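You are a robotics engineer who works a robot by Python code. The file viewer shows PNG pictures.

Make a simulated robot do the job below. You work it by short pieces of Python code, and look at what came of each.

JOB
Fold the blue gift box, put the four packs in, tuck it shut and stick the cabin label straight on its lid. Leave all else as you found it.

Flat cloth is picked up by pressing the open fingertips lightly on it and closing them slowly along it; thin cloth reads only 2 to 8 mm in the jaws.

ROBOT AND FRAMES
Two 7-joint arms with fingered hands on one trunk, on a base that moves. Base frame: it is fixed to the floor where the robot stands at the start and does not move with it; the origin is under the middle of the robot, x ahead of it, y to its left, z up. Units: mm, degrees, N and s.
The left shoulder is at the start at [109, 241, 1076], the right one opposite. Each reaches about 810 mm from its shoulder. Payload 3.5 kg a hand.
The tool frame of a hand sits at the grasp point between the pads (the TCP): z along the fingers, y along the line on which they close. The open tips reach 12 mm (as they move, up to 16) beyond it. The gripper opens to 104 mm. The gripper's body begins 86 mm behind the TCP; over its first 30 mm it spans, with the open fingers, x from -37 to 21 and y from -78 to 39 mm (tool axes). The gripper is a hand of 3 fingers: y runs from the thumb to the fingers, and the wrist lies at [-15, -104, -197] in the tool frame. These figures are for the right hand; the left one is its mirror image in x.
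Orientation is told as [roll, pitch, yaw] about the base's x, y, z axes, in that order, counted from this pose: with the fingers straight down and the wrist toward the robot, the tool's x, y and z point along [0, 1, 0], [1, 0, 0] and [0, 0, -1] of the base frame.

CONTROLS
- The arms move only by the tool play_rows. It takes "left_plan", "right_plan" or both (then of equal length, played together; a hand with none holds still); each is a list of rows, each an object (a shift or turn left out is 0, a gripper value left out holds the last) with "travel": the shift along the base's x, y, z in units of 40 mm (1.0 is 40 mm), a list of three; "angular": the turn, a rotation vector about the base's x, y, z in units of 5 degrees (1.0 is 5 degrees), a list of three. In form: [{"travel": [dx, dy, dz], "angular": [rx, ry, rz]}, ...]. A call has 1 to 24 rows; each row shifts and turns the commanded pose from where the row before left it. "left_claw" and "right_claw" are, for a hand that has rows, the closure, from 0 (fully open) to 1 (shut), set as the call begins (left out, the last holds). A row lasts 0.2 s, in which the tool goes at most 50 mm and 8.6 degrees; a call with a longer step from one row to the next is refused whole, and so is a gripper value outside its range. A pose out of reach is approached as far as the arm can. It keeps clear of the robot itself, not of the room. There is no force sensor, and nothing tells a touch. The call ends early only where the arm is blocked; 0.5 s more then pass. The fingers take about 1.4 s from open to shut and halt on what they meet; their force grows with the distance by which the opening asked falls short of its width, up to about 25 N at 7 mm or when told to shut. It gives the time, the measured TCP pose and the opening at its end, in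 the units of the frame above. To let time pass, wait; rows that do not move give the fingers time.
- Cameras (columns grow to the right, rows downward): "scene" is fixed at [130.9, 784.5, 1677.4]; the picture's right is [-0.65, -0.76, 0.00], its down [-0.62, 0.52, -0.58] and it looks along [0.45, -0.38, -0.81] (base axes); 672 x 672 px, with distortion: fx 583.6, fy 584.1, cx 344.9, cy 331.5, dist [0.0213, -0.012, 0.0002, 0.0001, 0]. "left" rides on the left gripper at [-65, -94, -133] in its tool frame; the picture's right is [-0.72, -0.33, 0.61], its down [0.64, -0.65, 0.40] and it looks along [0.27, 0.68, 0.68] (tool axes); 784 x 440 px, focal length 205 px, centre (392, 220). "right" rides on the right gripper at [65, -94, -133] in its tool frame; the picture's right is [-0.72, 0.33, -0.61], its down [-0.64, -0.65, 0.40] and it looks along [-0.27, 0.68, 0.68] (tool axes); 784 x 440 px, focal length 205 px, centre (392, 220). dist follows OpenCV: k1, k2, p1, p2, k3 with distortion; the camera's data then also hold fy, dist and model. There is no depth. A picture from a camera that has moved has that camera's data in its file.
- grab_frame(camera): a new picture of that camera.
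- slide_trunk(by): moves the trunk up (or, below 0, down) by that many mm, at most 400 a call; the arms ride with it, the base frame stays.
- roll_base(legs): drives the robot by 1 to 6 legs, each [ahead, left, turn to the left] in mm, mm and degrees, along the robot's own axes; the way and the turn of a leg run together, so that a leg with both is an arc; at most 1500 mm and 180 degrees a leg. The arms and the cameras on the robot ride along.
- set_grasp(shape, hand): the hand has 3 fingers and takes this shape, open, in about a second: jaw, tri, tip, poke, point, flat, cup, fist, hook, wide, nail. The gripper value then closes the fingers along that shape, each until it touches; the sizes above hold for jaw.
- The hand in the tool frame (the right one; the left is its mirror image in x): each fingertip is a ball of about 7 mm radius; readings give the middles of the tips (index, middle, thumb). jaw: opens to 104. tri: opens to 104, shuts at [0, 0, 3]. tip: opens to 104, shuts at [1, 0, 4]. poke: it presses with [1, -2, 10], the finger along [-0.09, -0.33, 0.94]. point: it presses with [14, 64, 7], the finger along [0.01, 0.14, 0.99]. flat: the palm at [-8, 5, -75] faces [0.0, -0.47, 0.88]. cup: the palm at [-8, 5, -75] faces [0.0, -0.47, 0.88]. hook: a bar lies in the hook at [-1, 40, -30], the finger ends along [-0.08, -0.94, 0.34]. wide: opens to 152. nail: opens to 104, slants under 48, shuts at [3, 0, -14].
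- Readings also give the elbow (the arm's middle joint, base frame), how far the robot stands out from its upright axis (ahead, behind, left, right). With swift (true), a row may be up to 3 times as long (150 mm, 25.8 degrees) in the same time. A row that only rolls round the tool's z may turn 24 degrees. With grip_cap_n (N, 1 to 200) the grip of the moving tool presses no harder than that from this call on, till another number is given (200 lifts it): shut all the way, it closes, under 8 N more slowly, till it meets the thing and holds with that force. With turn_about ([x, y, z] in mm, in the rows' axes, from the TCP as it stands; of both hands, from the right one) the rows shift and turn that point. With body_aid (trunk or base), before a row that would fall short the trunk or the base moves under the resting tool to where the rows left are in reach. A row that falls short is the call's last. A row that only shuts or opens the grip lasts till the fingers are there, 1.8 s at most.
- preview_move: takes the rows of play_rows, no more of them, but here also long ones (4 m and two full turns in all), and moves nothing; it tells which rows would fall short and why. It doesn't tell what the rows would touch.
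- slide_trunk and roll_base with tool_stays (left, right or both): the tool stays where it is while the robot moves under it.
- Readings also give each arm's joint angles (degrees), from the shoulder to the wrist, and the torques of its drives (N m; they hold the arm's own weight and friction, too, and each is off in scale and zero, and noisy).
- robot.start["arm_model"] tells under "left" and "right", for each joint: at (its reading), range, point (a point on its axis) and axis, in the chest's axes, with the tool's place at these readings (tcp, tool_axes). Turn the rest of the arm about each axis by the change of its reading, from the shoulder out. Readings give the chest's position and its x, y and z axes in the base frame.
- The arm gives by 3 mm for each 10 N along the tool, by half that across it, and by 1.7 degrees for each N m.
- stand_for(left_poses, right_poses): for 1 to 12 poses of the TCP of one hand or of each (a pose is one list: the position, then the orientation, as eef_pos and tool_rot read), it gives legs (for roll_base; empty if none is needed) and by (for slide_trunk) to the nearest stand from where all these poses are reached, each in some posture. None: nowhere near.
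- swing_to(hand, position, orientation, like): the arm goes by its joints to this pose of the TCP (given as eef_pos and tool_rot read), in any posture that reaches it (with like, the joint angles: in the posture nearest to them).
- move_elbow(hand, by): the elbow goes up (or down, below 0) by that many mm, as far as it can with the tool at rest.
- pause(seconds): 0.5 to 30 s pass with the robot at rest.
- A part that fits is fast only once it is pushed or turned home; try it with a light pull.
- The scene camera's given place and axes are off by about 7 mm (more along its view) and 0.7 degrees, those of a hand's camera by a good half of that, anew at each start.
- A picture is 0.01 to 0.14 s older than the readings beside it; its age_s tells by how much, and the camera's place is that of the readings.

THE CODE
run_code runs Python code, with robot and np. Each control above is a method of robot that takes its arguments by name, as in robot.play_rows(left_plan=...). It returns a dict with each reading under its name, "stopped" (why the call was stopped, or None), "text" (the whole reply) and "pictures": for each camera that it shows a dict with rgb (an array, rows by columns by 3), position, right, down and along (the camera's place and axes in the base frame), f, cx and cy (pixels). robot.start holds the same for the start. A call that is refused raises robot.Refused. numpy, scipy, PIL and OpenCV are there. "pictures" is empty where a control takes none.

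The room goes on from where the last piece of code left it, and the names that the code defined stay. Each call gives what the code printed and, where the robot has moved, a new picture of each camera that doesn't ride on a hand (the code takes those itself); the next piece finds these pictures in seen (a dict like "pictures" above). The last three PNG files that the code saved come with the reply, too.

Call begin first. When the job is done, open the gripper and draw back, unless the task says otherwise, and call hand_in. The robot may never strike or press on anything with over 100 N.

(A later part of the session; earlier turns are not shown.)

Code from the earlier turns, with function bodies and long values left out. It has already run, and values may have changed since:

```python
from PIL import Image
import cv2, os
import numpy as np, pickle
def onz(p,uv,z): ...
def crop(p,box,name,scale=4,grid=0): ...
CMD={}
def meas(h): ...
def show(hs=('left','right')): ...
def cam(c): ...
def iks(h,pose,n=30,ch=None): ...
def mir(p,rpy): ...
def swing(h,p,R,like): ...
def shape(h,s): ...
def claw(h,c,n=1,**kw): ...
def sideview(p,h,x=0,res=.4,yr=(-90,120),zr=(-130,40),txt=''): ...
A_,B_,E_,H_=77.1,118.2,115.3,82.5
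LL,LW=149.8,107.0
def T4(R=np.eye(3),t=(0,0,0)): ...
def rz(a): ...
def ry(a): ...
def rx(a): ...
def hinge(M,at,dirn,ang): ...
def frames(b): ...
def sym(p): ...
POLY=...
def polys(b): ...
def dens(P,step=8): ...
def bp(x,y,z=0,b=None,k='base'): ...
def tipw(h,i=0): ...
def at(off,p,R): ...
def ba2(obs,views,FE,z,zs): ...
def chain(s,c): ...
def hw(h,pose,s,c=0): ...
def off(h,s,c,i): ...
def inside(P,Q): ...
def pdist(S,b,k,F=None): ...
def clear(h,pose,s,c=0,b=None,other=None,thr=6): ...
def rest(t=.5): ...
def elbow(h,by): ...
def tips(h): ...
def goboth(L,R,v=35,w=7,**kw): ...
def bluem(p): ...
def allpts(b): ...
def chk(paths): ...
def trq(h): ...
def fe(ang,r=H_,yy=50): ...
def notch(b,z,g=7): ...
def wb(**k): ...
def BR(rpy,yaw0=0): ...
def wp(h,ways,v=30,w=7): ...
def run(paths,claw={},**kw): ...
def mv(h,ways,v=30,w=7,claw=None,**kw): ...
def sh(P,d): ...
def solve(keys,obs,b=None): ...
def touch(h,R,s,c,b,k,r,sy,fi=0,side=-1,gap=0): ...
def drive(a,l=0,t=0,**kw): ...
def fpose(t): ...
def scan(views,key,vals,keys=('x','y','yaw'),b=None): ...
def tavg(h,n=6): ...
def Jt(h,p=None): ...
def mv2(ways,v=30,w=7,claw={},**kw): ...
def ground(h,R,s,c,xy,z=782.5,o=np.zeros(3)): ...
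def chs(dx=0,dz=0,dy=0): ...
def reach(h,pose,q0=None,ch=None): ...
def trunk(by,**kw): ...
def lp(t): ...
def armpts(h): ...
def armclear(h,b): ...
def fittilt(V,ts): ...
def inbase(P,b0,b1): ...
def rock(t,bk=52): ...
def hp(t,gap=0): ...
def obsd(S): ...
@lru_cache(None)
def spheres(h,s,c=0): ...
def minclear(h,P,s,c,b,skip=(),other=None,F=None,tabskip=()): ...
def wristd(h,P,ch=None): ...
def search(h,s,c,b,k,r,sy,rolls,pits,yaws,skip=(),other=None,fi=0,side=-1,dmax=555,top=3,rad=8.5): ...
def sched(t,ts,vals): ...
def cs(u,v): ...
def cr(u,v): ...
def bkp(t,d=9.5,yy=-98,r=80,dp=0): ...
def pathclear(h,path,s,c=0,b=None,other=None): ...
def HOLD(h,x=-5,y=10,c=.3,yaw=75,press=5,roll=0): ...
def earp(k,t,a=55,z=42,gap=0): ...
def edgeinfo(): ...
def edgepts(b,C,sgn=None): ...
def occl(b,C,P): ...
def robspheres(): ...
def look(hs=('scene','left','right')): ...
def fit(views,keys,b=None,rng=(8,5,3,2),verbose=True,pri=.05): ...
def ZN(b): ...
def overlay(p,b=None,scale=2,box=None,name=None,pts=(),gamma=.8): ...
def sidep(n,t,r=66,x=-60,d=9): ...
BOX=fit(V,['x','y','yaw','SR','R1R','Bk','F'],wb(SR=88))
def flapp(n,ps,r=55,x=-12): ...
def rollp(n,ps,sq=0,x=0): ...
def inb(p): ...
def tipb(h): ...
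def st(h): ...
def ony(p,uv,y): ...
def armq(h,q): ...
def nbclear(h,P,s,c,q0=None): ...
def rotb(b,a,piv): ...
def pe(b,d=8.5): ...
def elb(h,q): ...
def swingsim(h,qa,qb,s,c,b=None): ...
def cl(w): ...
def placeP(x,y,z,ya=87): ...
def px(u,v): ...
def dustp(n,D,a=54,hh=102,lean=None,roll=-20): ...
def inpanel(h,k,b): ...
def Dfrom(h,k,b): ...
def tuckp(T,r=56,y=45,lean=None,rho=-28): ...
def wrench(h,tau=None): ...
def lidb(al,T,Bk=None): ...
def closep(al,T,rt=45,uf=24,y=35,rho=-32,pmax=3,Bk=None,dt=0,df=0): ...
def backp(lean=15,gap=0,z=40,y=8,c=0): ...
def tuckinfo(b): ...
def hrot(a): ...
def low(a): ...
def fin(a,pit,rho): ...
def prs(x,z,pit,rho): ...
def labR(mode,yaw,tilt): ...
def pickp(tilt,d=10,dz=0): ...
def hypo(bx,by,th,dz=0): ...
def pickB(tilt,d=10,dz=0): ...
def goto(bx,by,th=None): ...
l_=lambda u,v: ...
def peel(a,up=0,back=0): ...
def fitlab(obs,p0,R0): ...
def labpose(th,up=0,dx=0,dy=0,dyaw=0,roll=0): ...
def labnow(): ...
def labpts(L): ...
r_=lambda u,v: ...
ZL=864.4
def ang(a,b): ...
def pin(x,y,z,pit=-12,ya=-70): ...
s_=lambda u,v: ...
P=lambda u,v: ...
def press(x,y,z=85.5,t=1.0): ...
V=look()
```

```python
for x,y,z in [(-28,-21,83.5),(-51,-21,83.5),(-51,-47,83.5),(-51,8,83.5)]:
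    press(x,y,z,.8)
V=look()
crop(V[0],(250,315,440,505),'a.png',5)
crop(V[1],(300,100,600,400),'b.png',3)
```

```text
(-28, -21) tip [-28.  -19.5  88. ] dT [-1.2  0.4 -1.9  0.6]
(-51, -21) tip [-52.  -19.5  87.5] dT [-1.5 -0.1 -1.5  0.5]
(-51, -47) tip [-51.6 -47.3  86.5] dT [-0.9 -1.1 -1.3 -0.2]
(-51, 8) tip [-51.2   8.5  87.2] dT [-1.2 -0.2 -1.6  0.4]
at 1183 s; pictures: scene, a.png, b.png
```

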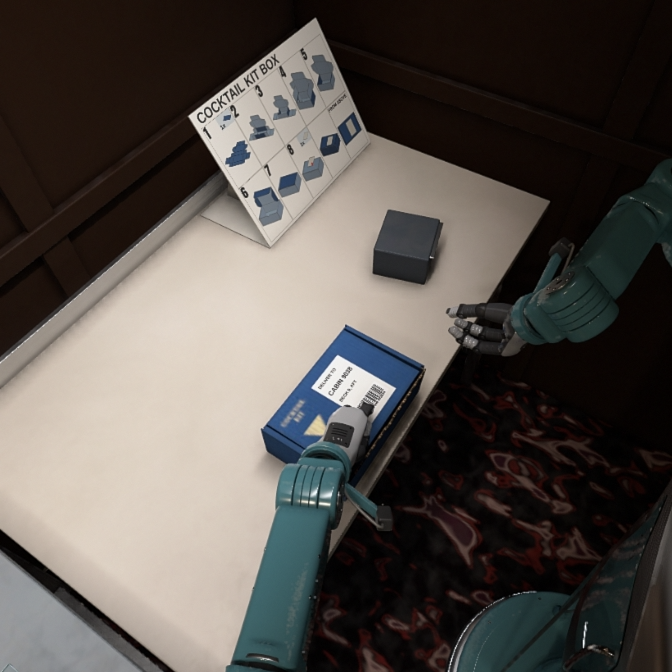

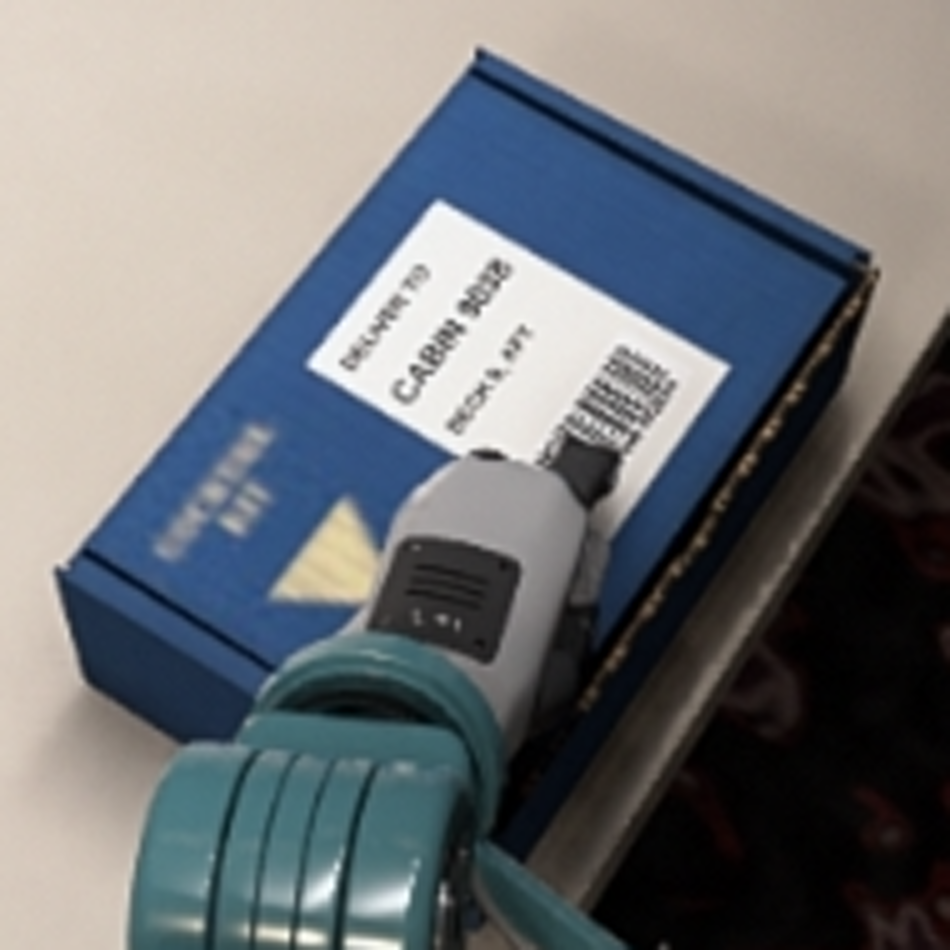

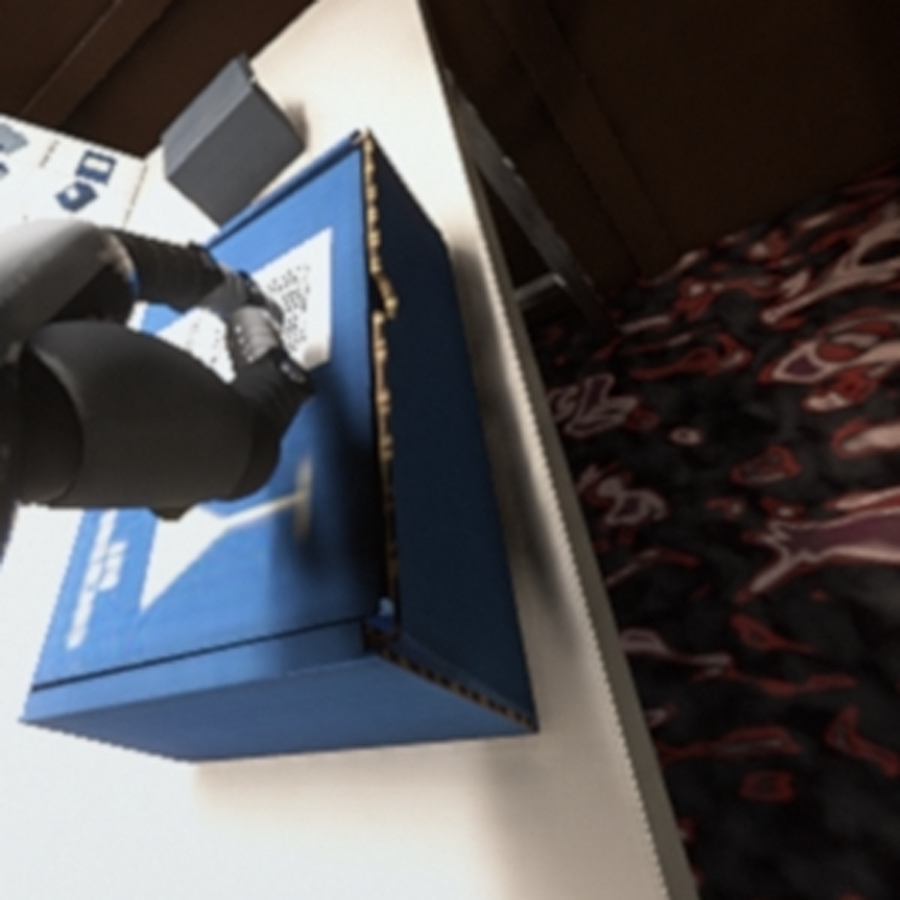

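```python
def gsc(n=3):
    return np.mean([cam('scene')['rgb'].astype(np.float32) for _ in range(n)],axis=0)
def shift(A,B,box):
    x0,y0,x1,y1=box
    a=A[y0:y1,x0:x1].mean(2).astype(np.float32); b=B[y0:y1,x0:x1].mean(2).astype(np.float32)
    W=np.eye(2,3,dtype=np.float32)
    try:
        cc,W=cv2.findTransformECC(a,b,W,cv2.MOTION_TRANSLATION,(3,100,1e-6),None,3)
        return W[:,2].round(2),round(cc,3)
    except Exception as e: return str(e)[:40]
A0=gsc()
mv('left',[pin(-36,-21,104)],v=14); mv('left',[pin(-36,-21,94)],v=5); mv('left',[pin(-36,-21,85.5)],v=2.5)
print(tipb('left')[0].round(1))
mv('left',[pin(-26,-21,85.8)],v=1.5); print(tipb('left')[0].round(1))
mv('left',[pin(-27,-21,95),pin(-27,-21,104)],v=5)
mv('left',[pin(-51,8,104)],v=14); rest(.5)
A1=gsc()
print('label far corner',shift(A0,A1,(328,348,352,370)),'label near corner',shift(A0,A1,(383,378,402,396)),'box corner',shift(A0,A1,(335,318,360,340)),'box corner2',shift(A0,A1,(255,418,278,445)))
crop(A1.astype(np.uint8),(250,315,440,505),'a.png',5)
```

```text
[-35.8 -20.7  87.8]
[-25.6 -20.   87.9]
label far corner (array([-0., -0.], dtype=float32), 1.0) label near corner (array([ 0., -0.], dtype=float32), 1.0) box corner (array([-0., -0.], dtype=float32), 1.0) box corner2 (array([-0., -0.], dtype=float32), 1.0)
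at 1190 s; pictures: scene, a.png
```

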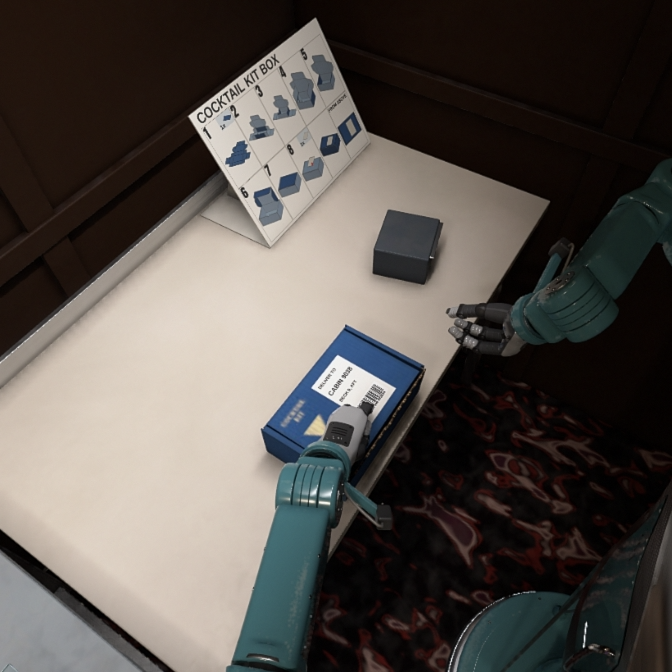

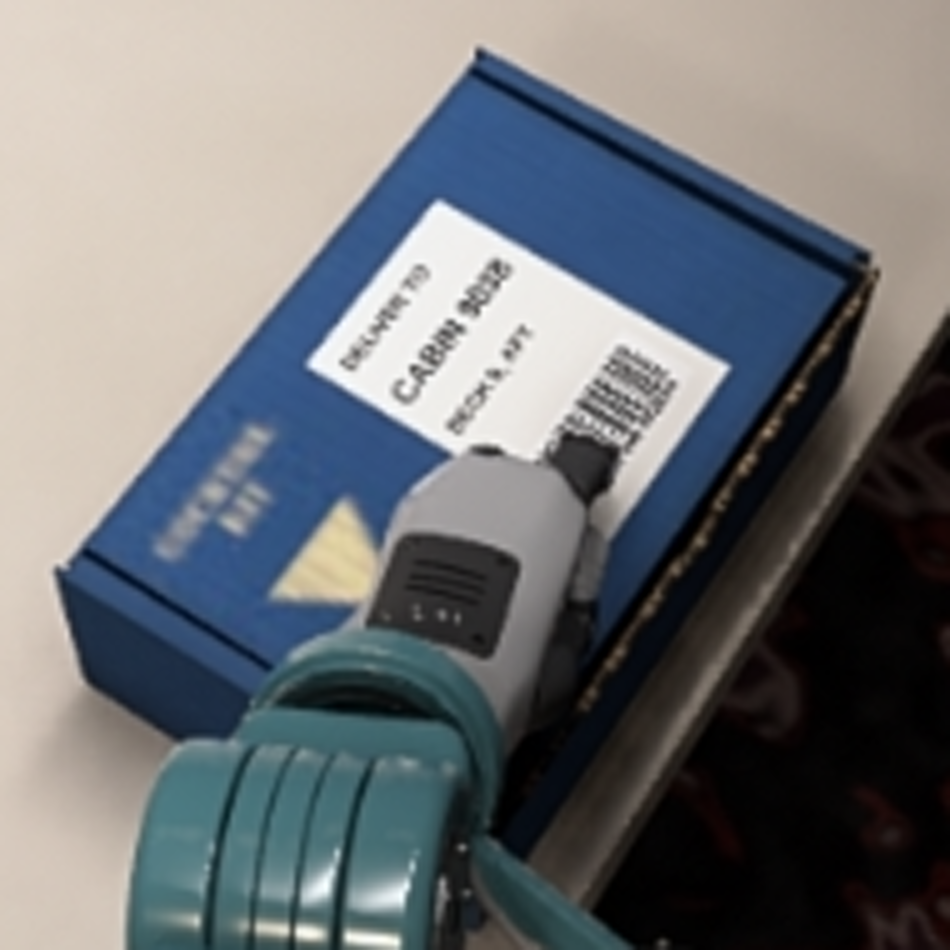

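```python
mv('left',[pin(-12,-21,104)],v=14); mv('left',[pin(-12,-21,94)],v=5); t0=trq('left'); mv('left',[pin(-12,-21,83)],v=2.5)
print(tipb('left')[0].round(1),trq('left')-t0)
mv('left',[pin(0,-21,83.3)],v=1.5); print(tipb('left')[0].round(1),trq('left')-t0)
mv('left',[pin(-2,-21,95),pin(-2,-21,104)],v=5)
mv('left',[pin(-51,8,104)],v=14); rest(.5)
A1=gsc()
print('label far corner',shift(A0,A1,(328,348,352,370)),'label near corner',shift(A0,A1,(383,378,402,396)),'box corner',shift(A0,A1,(335,318,360,340)),'box corner2',shift(A0,A1,(255,418,278,445)))
crop(A1.astype(np.uint8),(250,315,440,505),'a.png',5)
print({k:np.array(v).round(1).tolist() for k,v in POLY.items() if k in('F','Bk','Ld','Tk','FL')})
```

```text
[-12.  -20.3  87.6] [-2.3  0.  -2.   0.9]
[  0.2 -21.2  87.7] [-1.1  1.  -2.5 -0.7]
label far corner (array([-0., -0.], dtype=float32), 1.0) label near corner (array([ 0., -0.], dtype=float32), 1.0) box corner (array([-0., -0.], dtype=float32), 1.0) box corner2 (array([-0.,  0.], dtype=float32), 1.0)
{'F': [[0.0, 115.3], [82.5, 115.3], [82.5, 10.5], [75.5, 7.5], [72.0, 0.1], [72.0, -0.1], [75.5, -7.5], [82.5, -10.5], [82.5, -115.3], [0.0, -115.3]], 'Bk': [[0.0, 115.3], [82.5, 115.3], [82.5, -115.3], [0.0, -115.3]], 'Ld': [[0.0, 107.0], [149.8, 107.0], [149.8, -107.0], [0.0, -107.0]], 'Tk': [[0.0, 102.0], [56.0, 102.0], [66.0, 99.5], [73.5, 92.0], [76.5, 82.0], [76.5, -82.0], [73.5, -92.0], [66.0, -99.5], [56.0, -102.0], [0.0, -102.0]], 'FL': [[0.0, 2.0], [67.5, 2.0], [71.5, 6.0], [71.5, 63.0], [47.0, 76.5], [0.0, 80.0]]}
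at 1199 s; pictures: scene, a.png
```

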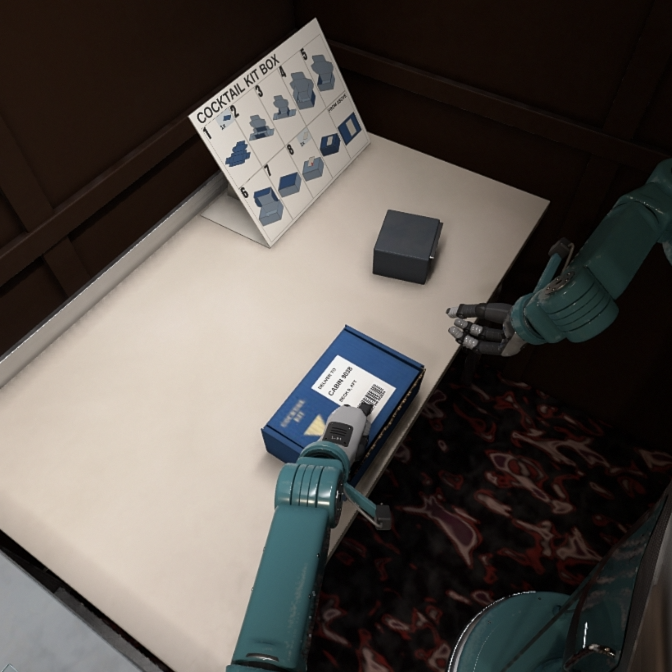

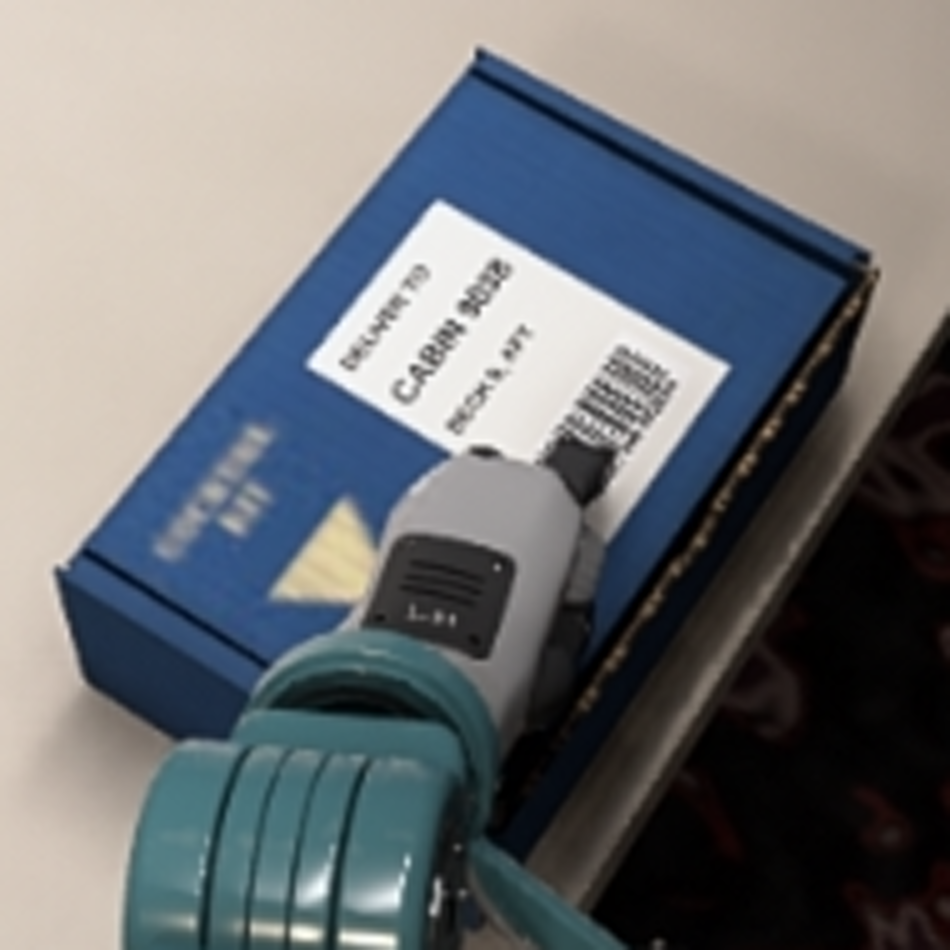

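```python
for y in (7,-20,-47):
    mv('left',[pin(-53,y,104)],v=14); mv('left',[pin(-53,y,94)],v=5); mv('left',[pin(-53,y,83.3)],v=2.5)
    mv('left',[pin(-4,y,83.8),pin(44,y,85)],v=5); print(tipb('left')[0].round(1))
    mv('left',[pin(43,y,95),pin(43,y,104)],v=5)
mv('left',[pin(-51,8,104)],v=14); rest(.5)
A1=gsc()
print('label far corner',shift(A0,A1,(328,348,352,370)),'label near corner',shift(A0,A1,(383,378,402,396)),'box corner',shift(A0,A1,(335,318,360,340)),'box corner2',shift(A0,A1,(255,418,278,445)))
crop(A1.astype(np.uint8),(250,315,440,505),'a.png',5)
```

```text
[43.1  7.1 89.6]
[ 42.4 -18.6  89.4]
[ 44.3 -46.5  91.7]
label far corner (array([-0.1, -0.1], dtype=float32), 0.999) label near corner (array([-0.1, -0.1], dtype=float32), 0.999) box corner (array([-0.1, -0. ], dtype=float32), 0.997) box corner2 (array([-0.1, -0. ], dtype=float32), 1.0)
at 1230 s; pictures: scene, a.png
```

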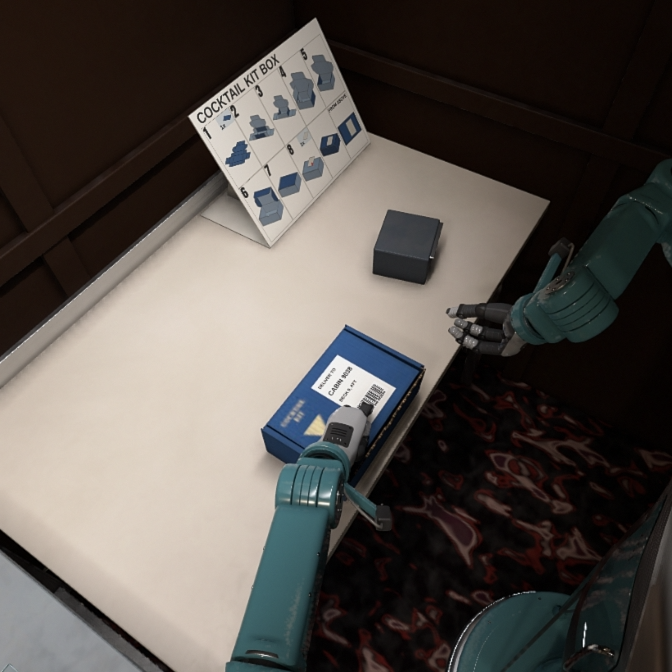

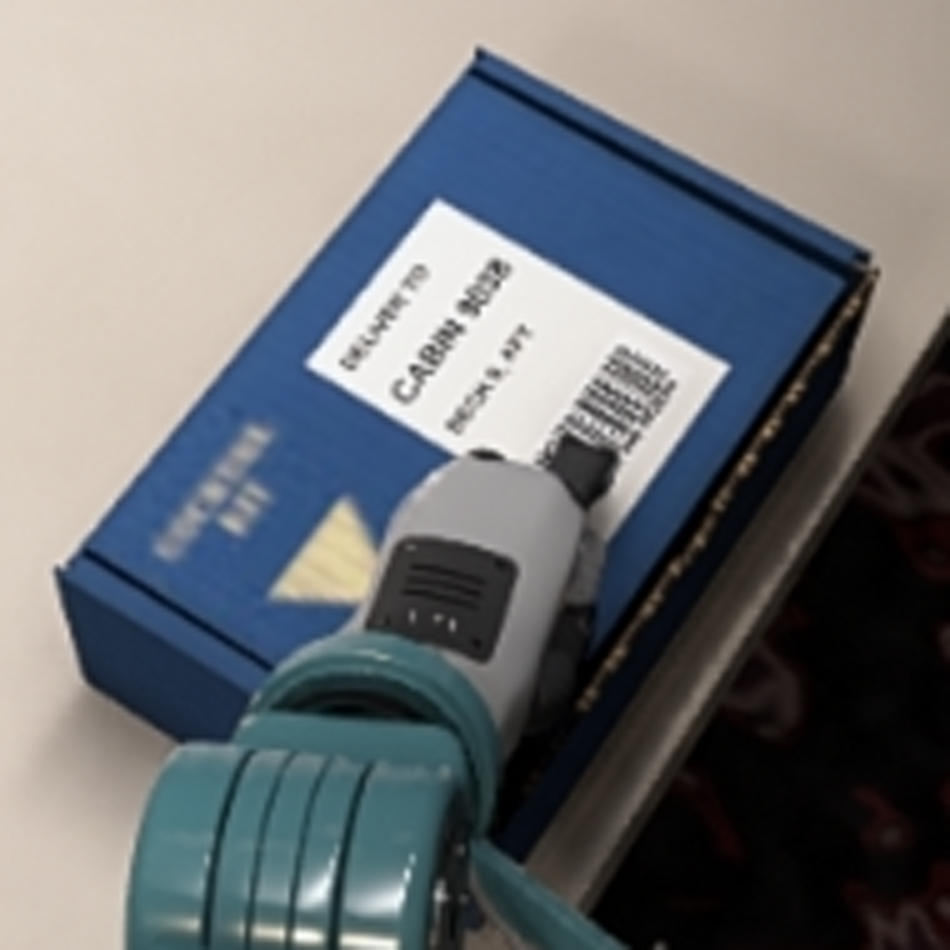

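```python
print(A_,H_,LL,E_,B_)
xo=-(A_+1+7)
for x in (xo-22,xo-7,xo,xo+2):
    print(x,clear('left',pin(x,14,70),'point',0,thr=10), chk({'left':wp('left',[pin(xo-22,14,104),pin(xo-22,14,70),pin(x,14,70)])}))
```

```text
77.1 82.5 149.8 115.3 118.2
-107.1 F:middle1/5.3 ok
-92.1 F:middle1/-1.7 Ld:middle1/2.4 Tk:middle1/2.4 ok
-85.1 F:index2/-7.0 Ld:middle1/-1.3 Tk:middle1/-1.3 ok
-83.1 F:index2/-8.3 Ld:middle1/-1.6 Tk:middle1/-1.6 ok
at 1230 s; pictures: scene
```

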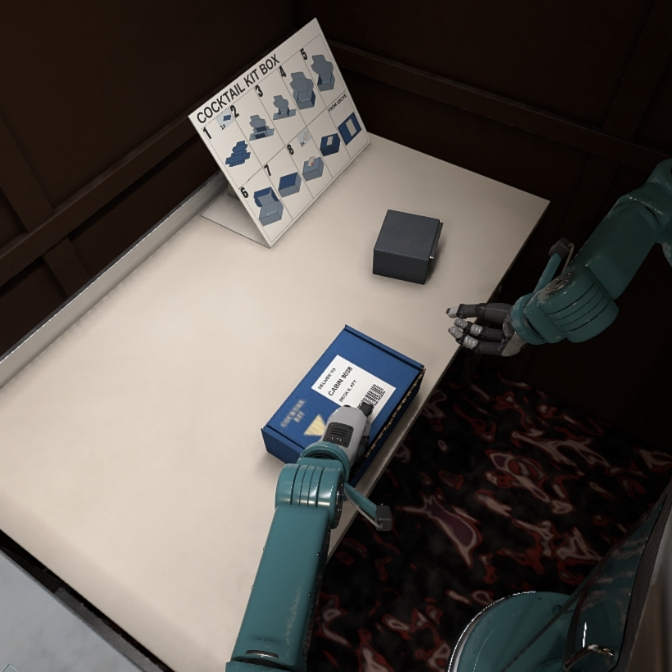

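```python
for ya in (-55,-45,-35,-25):
  for pit in (-5,-12,-20):
    P_=pin(xo+2,16,72,pit,ya); S,N=hw('left',P_,'point',0); F=frames(dict(BOX,F=90))
    d=np.min([pdist(S,dict(BOX,F=90),k,F) for k in('F','Ld','Tk')],axis=0); o=np.argsort(d)
    oth=[(N[i],round(d[i],1)) for i in o if not N[i].startswith('index')][:2]
    print(ya,pit,[(N[i],round(d[i],1)) for i in o[:2]],oth,chk({'left':wp('left',[pin(xo-22,16,110,pit,ya),pin(xo-22,16,72,pit,ya),P_])})[:80])
```

```text
-55 -5 [('indextip', np.float64(-2.0)), ('index2', np.float64(-1.4))] [('middle1', np.float64(7.4)), ('middle1', np.float64(10.2))] ok
-55 -12 [('indextip', np.float64(-2.0)), ('index2', np.float64(-1.0))] [('middle1', np.float64(4.1)), ('middle1', np.float64(7.3))] ok
-55 -20 [('indextip', np.float64(-2.0)), ('index2', np.float64(-0.7))] [('middle1', np.float64(1.8)), ('middle1', np.float64(5.8))] ok
-45 -5 [('indextip', np.float64(-2.0)), ('index2', np.float64(-1.1))] [('middle1', np.float64(12.4)), ('middle1', np.float64(16.9))] ok
-45 -12 [('indextip', np.float64(-2.0)), ('index2', np.float64(-0.7))] [('middle1', np.float64(11.0)), ('middle1', np.float64(15.7))] ok
-45 -20 [('indextip', np.float64(-2.0)), ('index2', np.float64(-0.2))] [('middle1', np.float64(10.4)), ('middle0', np.float64(15.4))] ok
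-35 -5 [('indextip', np.float64(-2.0)), ('index2', np.float64(-0.8))] [('middle1', np.float64(18.7)), ('middle1', np.float64(24.3))] ok
-35 -12 [('indextip', np.float64(-2.0)), ('index2', np.float64(-0.3))] [('middle1', np.float64(18.5)), ('middle0', np.float64(23.8))] ok
-35 -20 [('indextip', np.float64(-2.0)), ('index2', np.float64(0.2))] [('middle1', np.float64(18.8)), ('middle0', np.float64(23.2))] ok
-25 -5 [('indextip', np.float64(-2.0)), ('index2', np.float64(-0.6))] [('middle1', np.float64(25.1)), ('middle0', np.float64(30.1))] ok
-25 -12 [('indextip', np.float64(-2.0)), ('index2', np.float64(-0.1))] [('middle1', np.float64(25.7)), ('middle0', np.float64(30.3))] ok
-25 -20 [('indextip', np.float64(-2.0)), ('index2', np.float64(0.5))] [('middle1', np.float64(26.6)), ('middle0', np.float64(30.7))] ok
at 1230 s; pictures: scene
```

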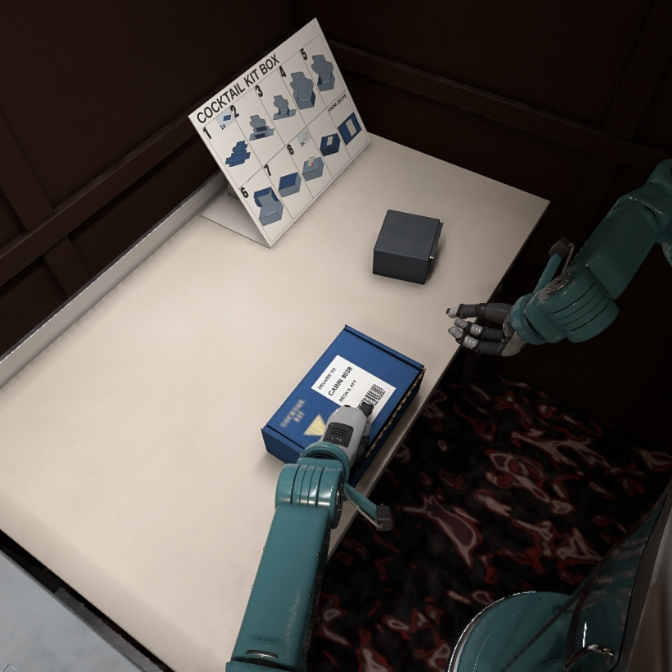

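```python
pw=lambda x,z=70:pin(x,16,z,-8,-45)
mv('left',[pin(-60,10,115),pw(-108,115),pw(-108)],v=14); rest(.5)
A0=gsc(); V0=look()
mv('left',[pw(-97)],v=3); mv('left',[pw(-85)],v=1.5); rest(.8)
print(tipb('left')[0].round(1))
A1=gsc(); V=look()
print('label far corner',shift(A0,A1,(328,348,352,370)),'box corner',shift(A0,A1,(335,318,360,340)),'box corner2',shift(A0,A1,(255,418,278,445)),'front corner',shift(A0,A1,(415,362,432,385)))
crop(np.hstack([A0[315:505,250:440],A1[315:505,250:440]]).astype(np.uint8),(0,0,380,190),'a.png',4)
crop(np.hstack([V0[1]['rgb'][60:400,280:600],V[1]['rgb'][60:400,280:600]]),(0,0,640,340),'b.png',2)
```

```text
[-85.8  16.8  70.2]
label far corner (array([-2.5, -1.5], dtype=float32), 0.975) box corner (array([-1.8, -1.2], dtype=float32), 0.981) box corner2 (array([-3.1, -2.4], dtype=float32), 0.968) front corner (array([-2.5, -0.7], dtype=float32), 0.997)
at 1237 s; pictures: scene, a.png, b.png
```

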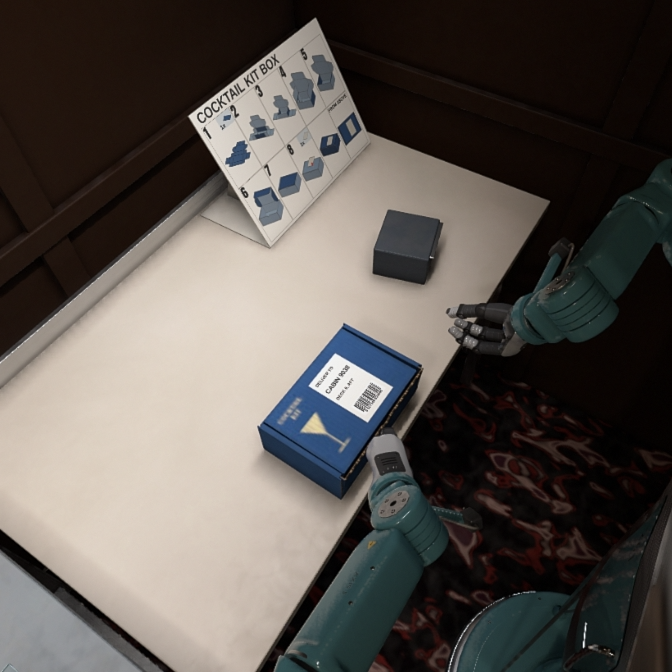

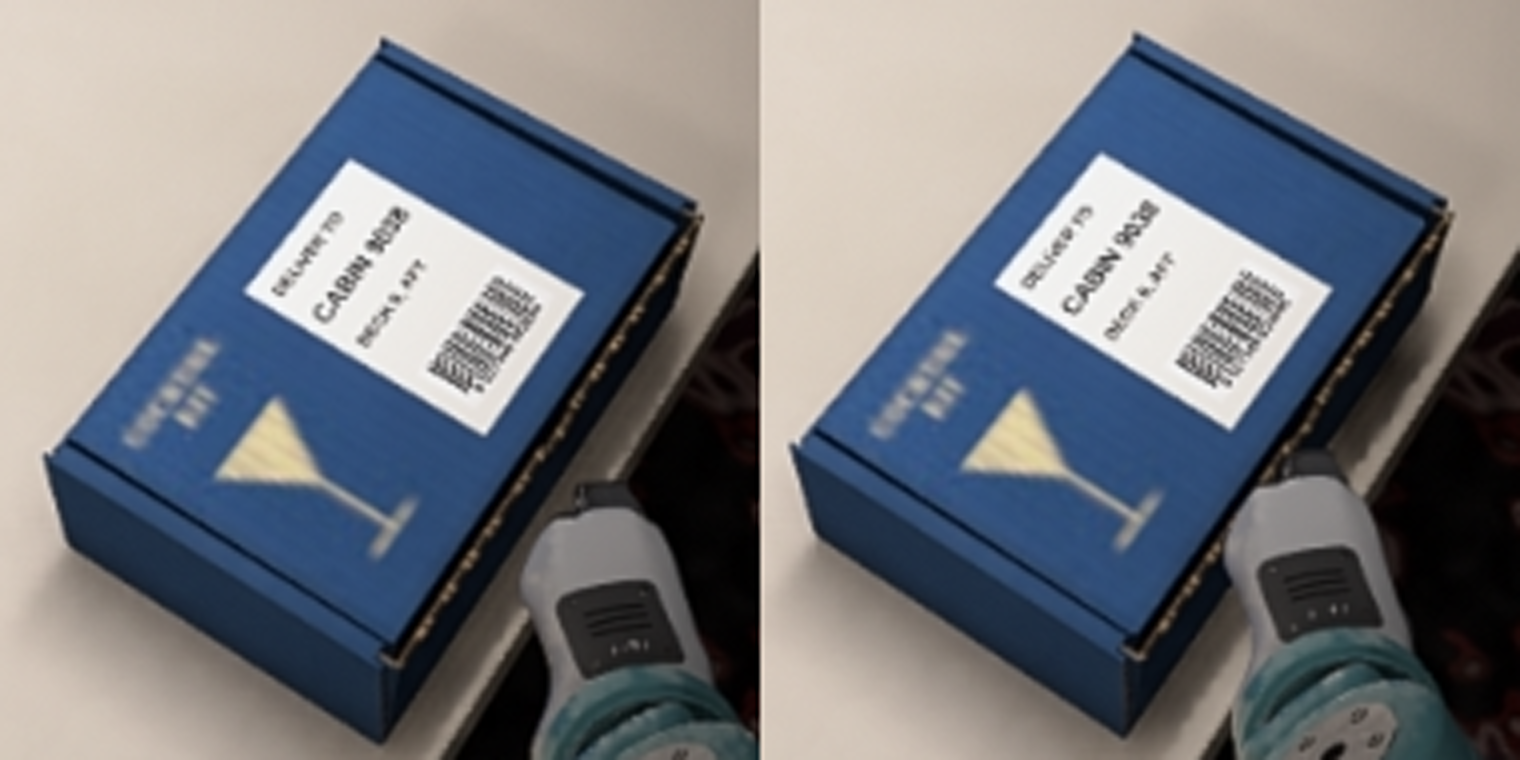

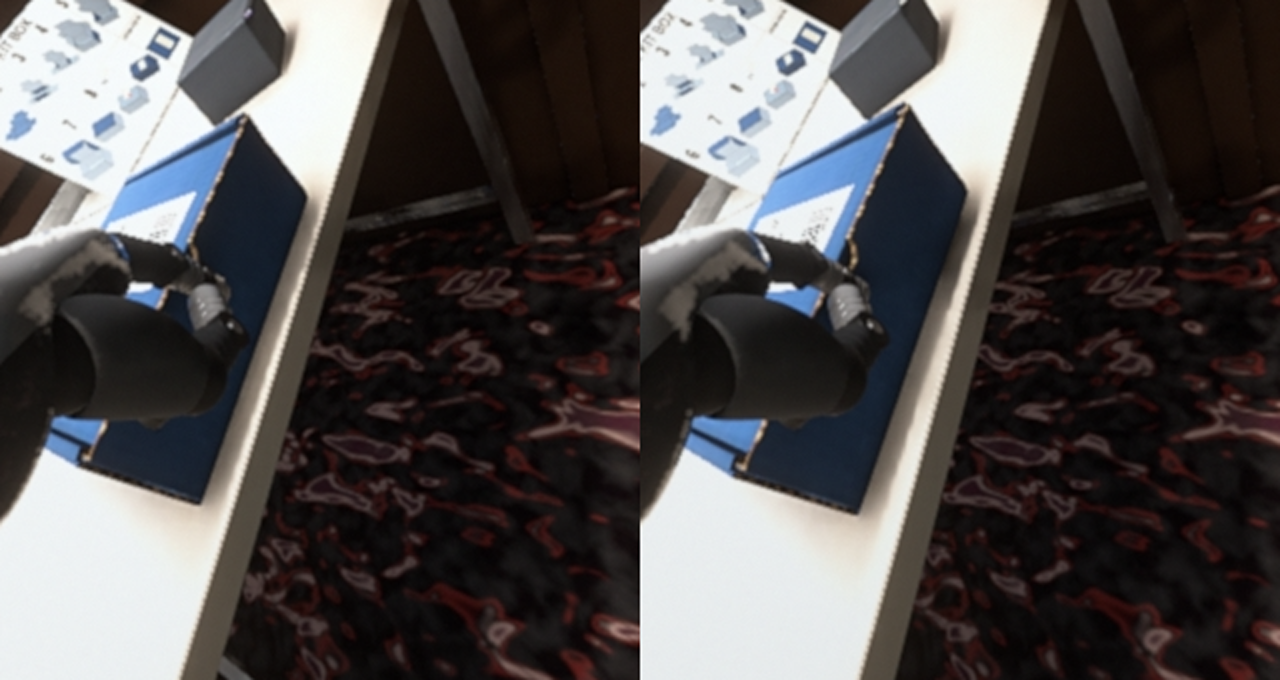

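```python
mv('left',[pw(-95)],v=2); mv('left',[pw(-108)],v=5); rest(1)
A2=gsc()
def shift2(A,B,box):
    x0,y0,x1,y1=box
    a=A[y0:y1,x0:x1].mean(2).astype(np.float32); b=B.mean(2).astype(np.float32)
    W=np.array([[1,0,x0],[0,1,y0]],np.float32)
    cc,W=cv2.findTransformECC(a,b,W,cv2.MOTION_TRANSLATION,(3,100,1e-6),None,1)
    return (W[:,2]-[x0,y0]).round(2),round(cc,3)
for B in (A1,A2):
    print('label far corner',shift2(A0,B,(328,348,352,370)),'label near',shift2(A0,B,(385,380,400,396)),'box corner',shift2(A0,B,(335,318,360,340)),'box corner2',shift2(A0,B,(255,418,278,445)))
crop(np.hstack([A[455:505,330:380] for A in (A0,A1,A2)]).astype(np.uint8),(0,0,150,50),'a.png',10)
crop(np.hstack([A[355:405,390:440] for A in (A0,A1,A2)]).astype(np.uint8),(0,0,150,50),'b.png',10)
```

```text
label far corner (array([-2.4, -1.5]), 0.994) label near (array([-2.9, -1.2]), 0.998) box corner (array([-1.8, -1.4]), 0.996) box corner2 (array([-3.2, -2.5]), 0.997)
label far corner (array([-2.4, -1.5]), 0.994) label near (array([-2.9, -1.2]), 0.998) box corner (array([-1.8, -1.4]), 0.996) box corner2 (array([-3.2, -2.5]), 0.997)
at 1241 s; pictures: scene, a.png, b.png
```

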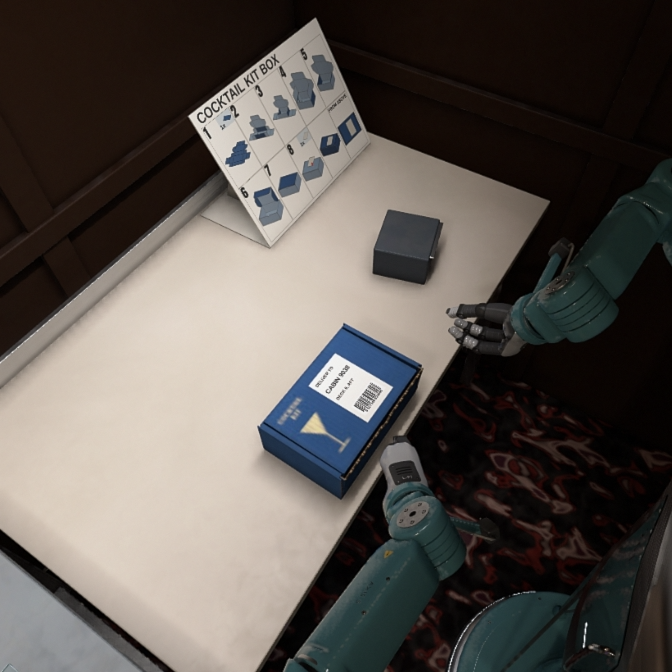

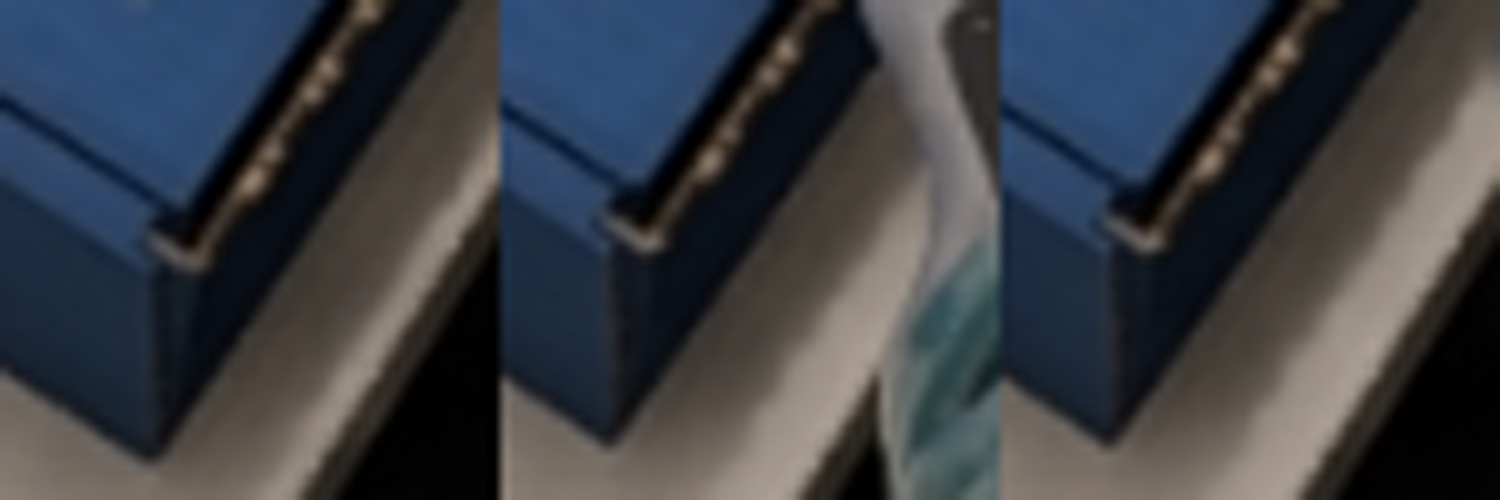

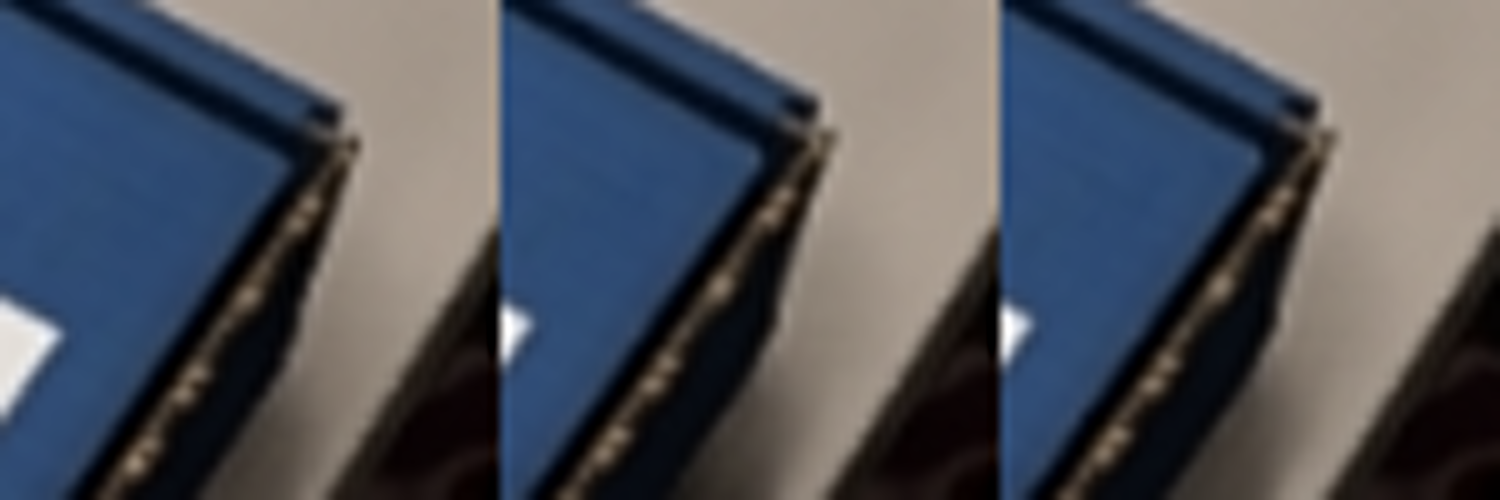

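```python
sc=cam('scene')
uv=[(340,359),(392.5,388),(347.5,329),(266.5,431.5)]; du=[(-2.4,-1.5),(-2.9,-1.2),(-1.8,-1.4),(-3.2,-2.5)]
p0=np.array([onz(sc,u,ZL)[:2] for u in uv]); p1=np.array([onz(sc,np.add(u,d),ZL)[:2] for u,d in zip(uv,du)])
c0,c1=p0.mean(0),p1.mean(0); a,b=p0-c0,p1-c1
th=np.arctan2((a[:,0]*b[:,1]-a[:,1]*b[:,0]).sum(),(a*b).sum()); Rr=np.array([[np.cos(th),-np.sin(th)],[np.sin(th),np.cos(th)]])
n=Rr@(np.array([BOX['x'],BOX['y']])-c0)+c1; print(n,np.degrees(th))
BOX.update(x=n[0],y=n[1],yaw=BOX['yaw']+np.degrees(th))
xb=A_+1+7
for ya in (-90,-100,-110,-120):
  for pit in (-5,-15):
    P_=pin(xb,-15,68,pit,ya); S,N=hw('left',P_,'point',0); F=frames(BOX)
    d=np.min([pdist(S,BOX,k,F) for k in('Bk','Ld','R1L')],axis=0); o=np.argsort(d)
    oth=[(N[i],round(float(d[i]),1)) for i in o if not N[i].startswith('index')][:2]
    print(ya,pit,[(N[i],round(float(d[i]),1)) for i in o[:2]],oth,chk({'left':wp('left',[pw(-108,125),pin(xb+8,-15,125,pit,ya),pin(xb+8,-15,68,pit,ya),P_])})[:120])
print(CMD['right'][1].round(2), [t.round(1) for t in tipb('right')], inb(CMD['right'][0]).round(1))
```

```text
[605.9 305.1] -0.6024005087633979
-90 -5 [('index2', 0.5), ('index2', 0.5)] [('thumbtip', 1.9), ('thumb2', 4.1)] left hand would fall short: row 10, 11, 13 (row 10: the arm is stretched; short by 22.0 mm and 4.0 degrees; the last pos
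-90 -15 [('thumbtip', -3.3), ('thumb2', -2.4)] [('thumbtip', -3.3), ('thumb2', -2.4)] left hand would fall short: row 10, 11, 12, 13 (row 10: the arm is stretched; short by 19.0 mm and 3.0 degrees; the last
-100 -5 [('indextip', 0.6), ('index2', 0.9)] [('thumbtip', 4.9), ('thumb2', 7.4)] left hand would fall short: row 9, 10, 11, 13 (row 9: the arm is stretched; short by 12.0 mm and 3.0 degrees; no clear p
-100 -15 [('indextip', 0.6), ('index2', 1.1)] [('thumbtip', 1.8), ('thumb2', 3.3)] left hand would fall short: row 9, 10, 11, 12, 13 (row 9: the arm is stretched; short by 11.0 mm and 2.0 degrees; no cle
-110 -5 [('indextip', 0.6), ('index2', 1.3)] [('thumbtip', 9.1), ('thumb2', 12.3)] left hand would fall short: row 9, 10, 11, 12, 13, 14 (row 9: the arm is stretched; short by 7.0 mm and 1.0 degrees; no 
-110 -15 [('indextip', 0.6), ('index2', 1.5)] [('thumbtip', 7.7), ('thumb2', 10.2)] left hand would fall short: row 9, 10, 11, 12, 13, 14 (row 9: the arm is stretched; short by 7.0 mm and 1.0 degrees; no 
-120 -5 [('indextip', 0.6), ('index2', 1.6)] [('thumbtip', 13.7), ('thumb2', 17.7)] left hand would fall short: row 9, 10, 11, 12, 13, 14, 15 (row 9: the arm is stretched; short by 3.0 mm and 1.0 degrees;
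-120 -15 [('indextip', 0.6), ('index2', 2.0)] [('thumbtip', 13.6), ('thumb2', 17.1)] left hand would fall short: row 9, 10, 11, 12, 13, 14, 15 (row 9: the arm is stretched; short by 4.0 mm and 1.0 degrees;
[[-0.  -0.4  0.9]
 [-1.  -0.1 -0.1]
 [ 0.1 -0.9 -0.4]] [array([-112.3, -159.6,  180.6]), array([-113.3, -142.8,  178.4]), array([-102.4, -150.7,  207.2])] [-110.  -153.3  195.7]
at 1241 s; pictures: scene
```

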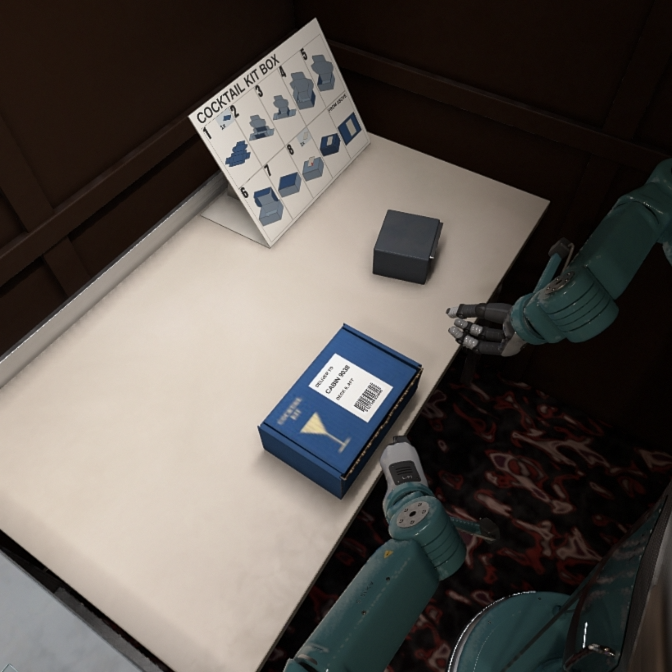

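```python
Rr_=CMD['right'][1]; ot=(tipw('right',2)-meas('right')[0])@meas('right')[1]; print(ot)
pt=lambda x,y=30,z=70: at(ot,bp(x,y,z),Rr_)
PL=pin(30,32,83); oth=hw('left',PL,'point',0)
print(chk({'left':wp('left',[pw(-108,120),pin(30,32,120),PL])}))
ways=[pt(-115,-60,130),pt(-112,30,85),pt(-108),pt(-85)]
print(chk({'right':wp('right',ways)}))
for w in ways: print(clear('right',w,'jaw',.86,other=oth,thr=12))
print(pathclear('right',wp('right',ways[:3]),'jaw',.86,other=oth))
```

```text
[  0.1 -15.    2.7]
ok
ok



F:thumbtip/-5.8 Ld:thumbtip/10.6 Tk:thumbtip/4.4
(17.1, 'F:thumbtip', 9)
at 1241 s; pictures: scene
```

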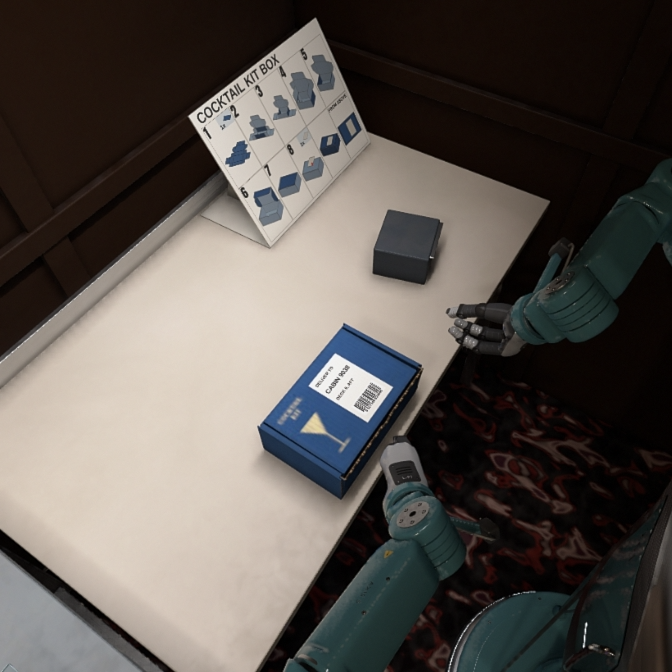

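```python
mv('left',[pw(-108,120),pin(30,32,120),pin(30,32,100)],v=16)
mv('right',ways[:3],v=18)
mv('left',[pin(30,32,94)],v=5); t0=trq('left'); mv('left',[pin(30,32,82.5)],v=2.5); rest(.5)
print(tipb('left')[0].round(1),trq('left')-t0, tipb('right')[2].round(1)); show()
A0=gsc(); V0=look()
crop(A0.astype(np.uint8),(250,315,440,505),'a.png',5)
Image.fromarray(V0[1]['rgb']).save('b.png');Image.fromarray(V0[2]['rgb']).save('c.png')
```

```text
[29.4 33.2 87.4] [-3.2 -0.4 -3.2  0.1] [-107.7   29.5   68.8]
left pos [630.8 400.7 853.5] rpy [ -0.2 -13.  -71.8] err [-0.4  0.9  2.5] [-1.  -0.1  0.4] open 0.2 q [ 91  21 -92  68 115 -38 -42] elb [ 395.  723. 1070.]
right pos [491.2 337.5 836.4] rpy [  16.8   66.7 -164.8] err [ 0.2 -0.5 -1.2] [-0.   0.2 -0.2] open 14.2 q [  87   17 -100  120 -138   98  103] elb [ 392.  102. 1040.]
at 1250 s; pictures: scene, a.png, b.png, c.png
```

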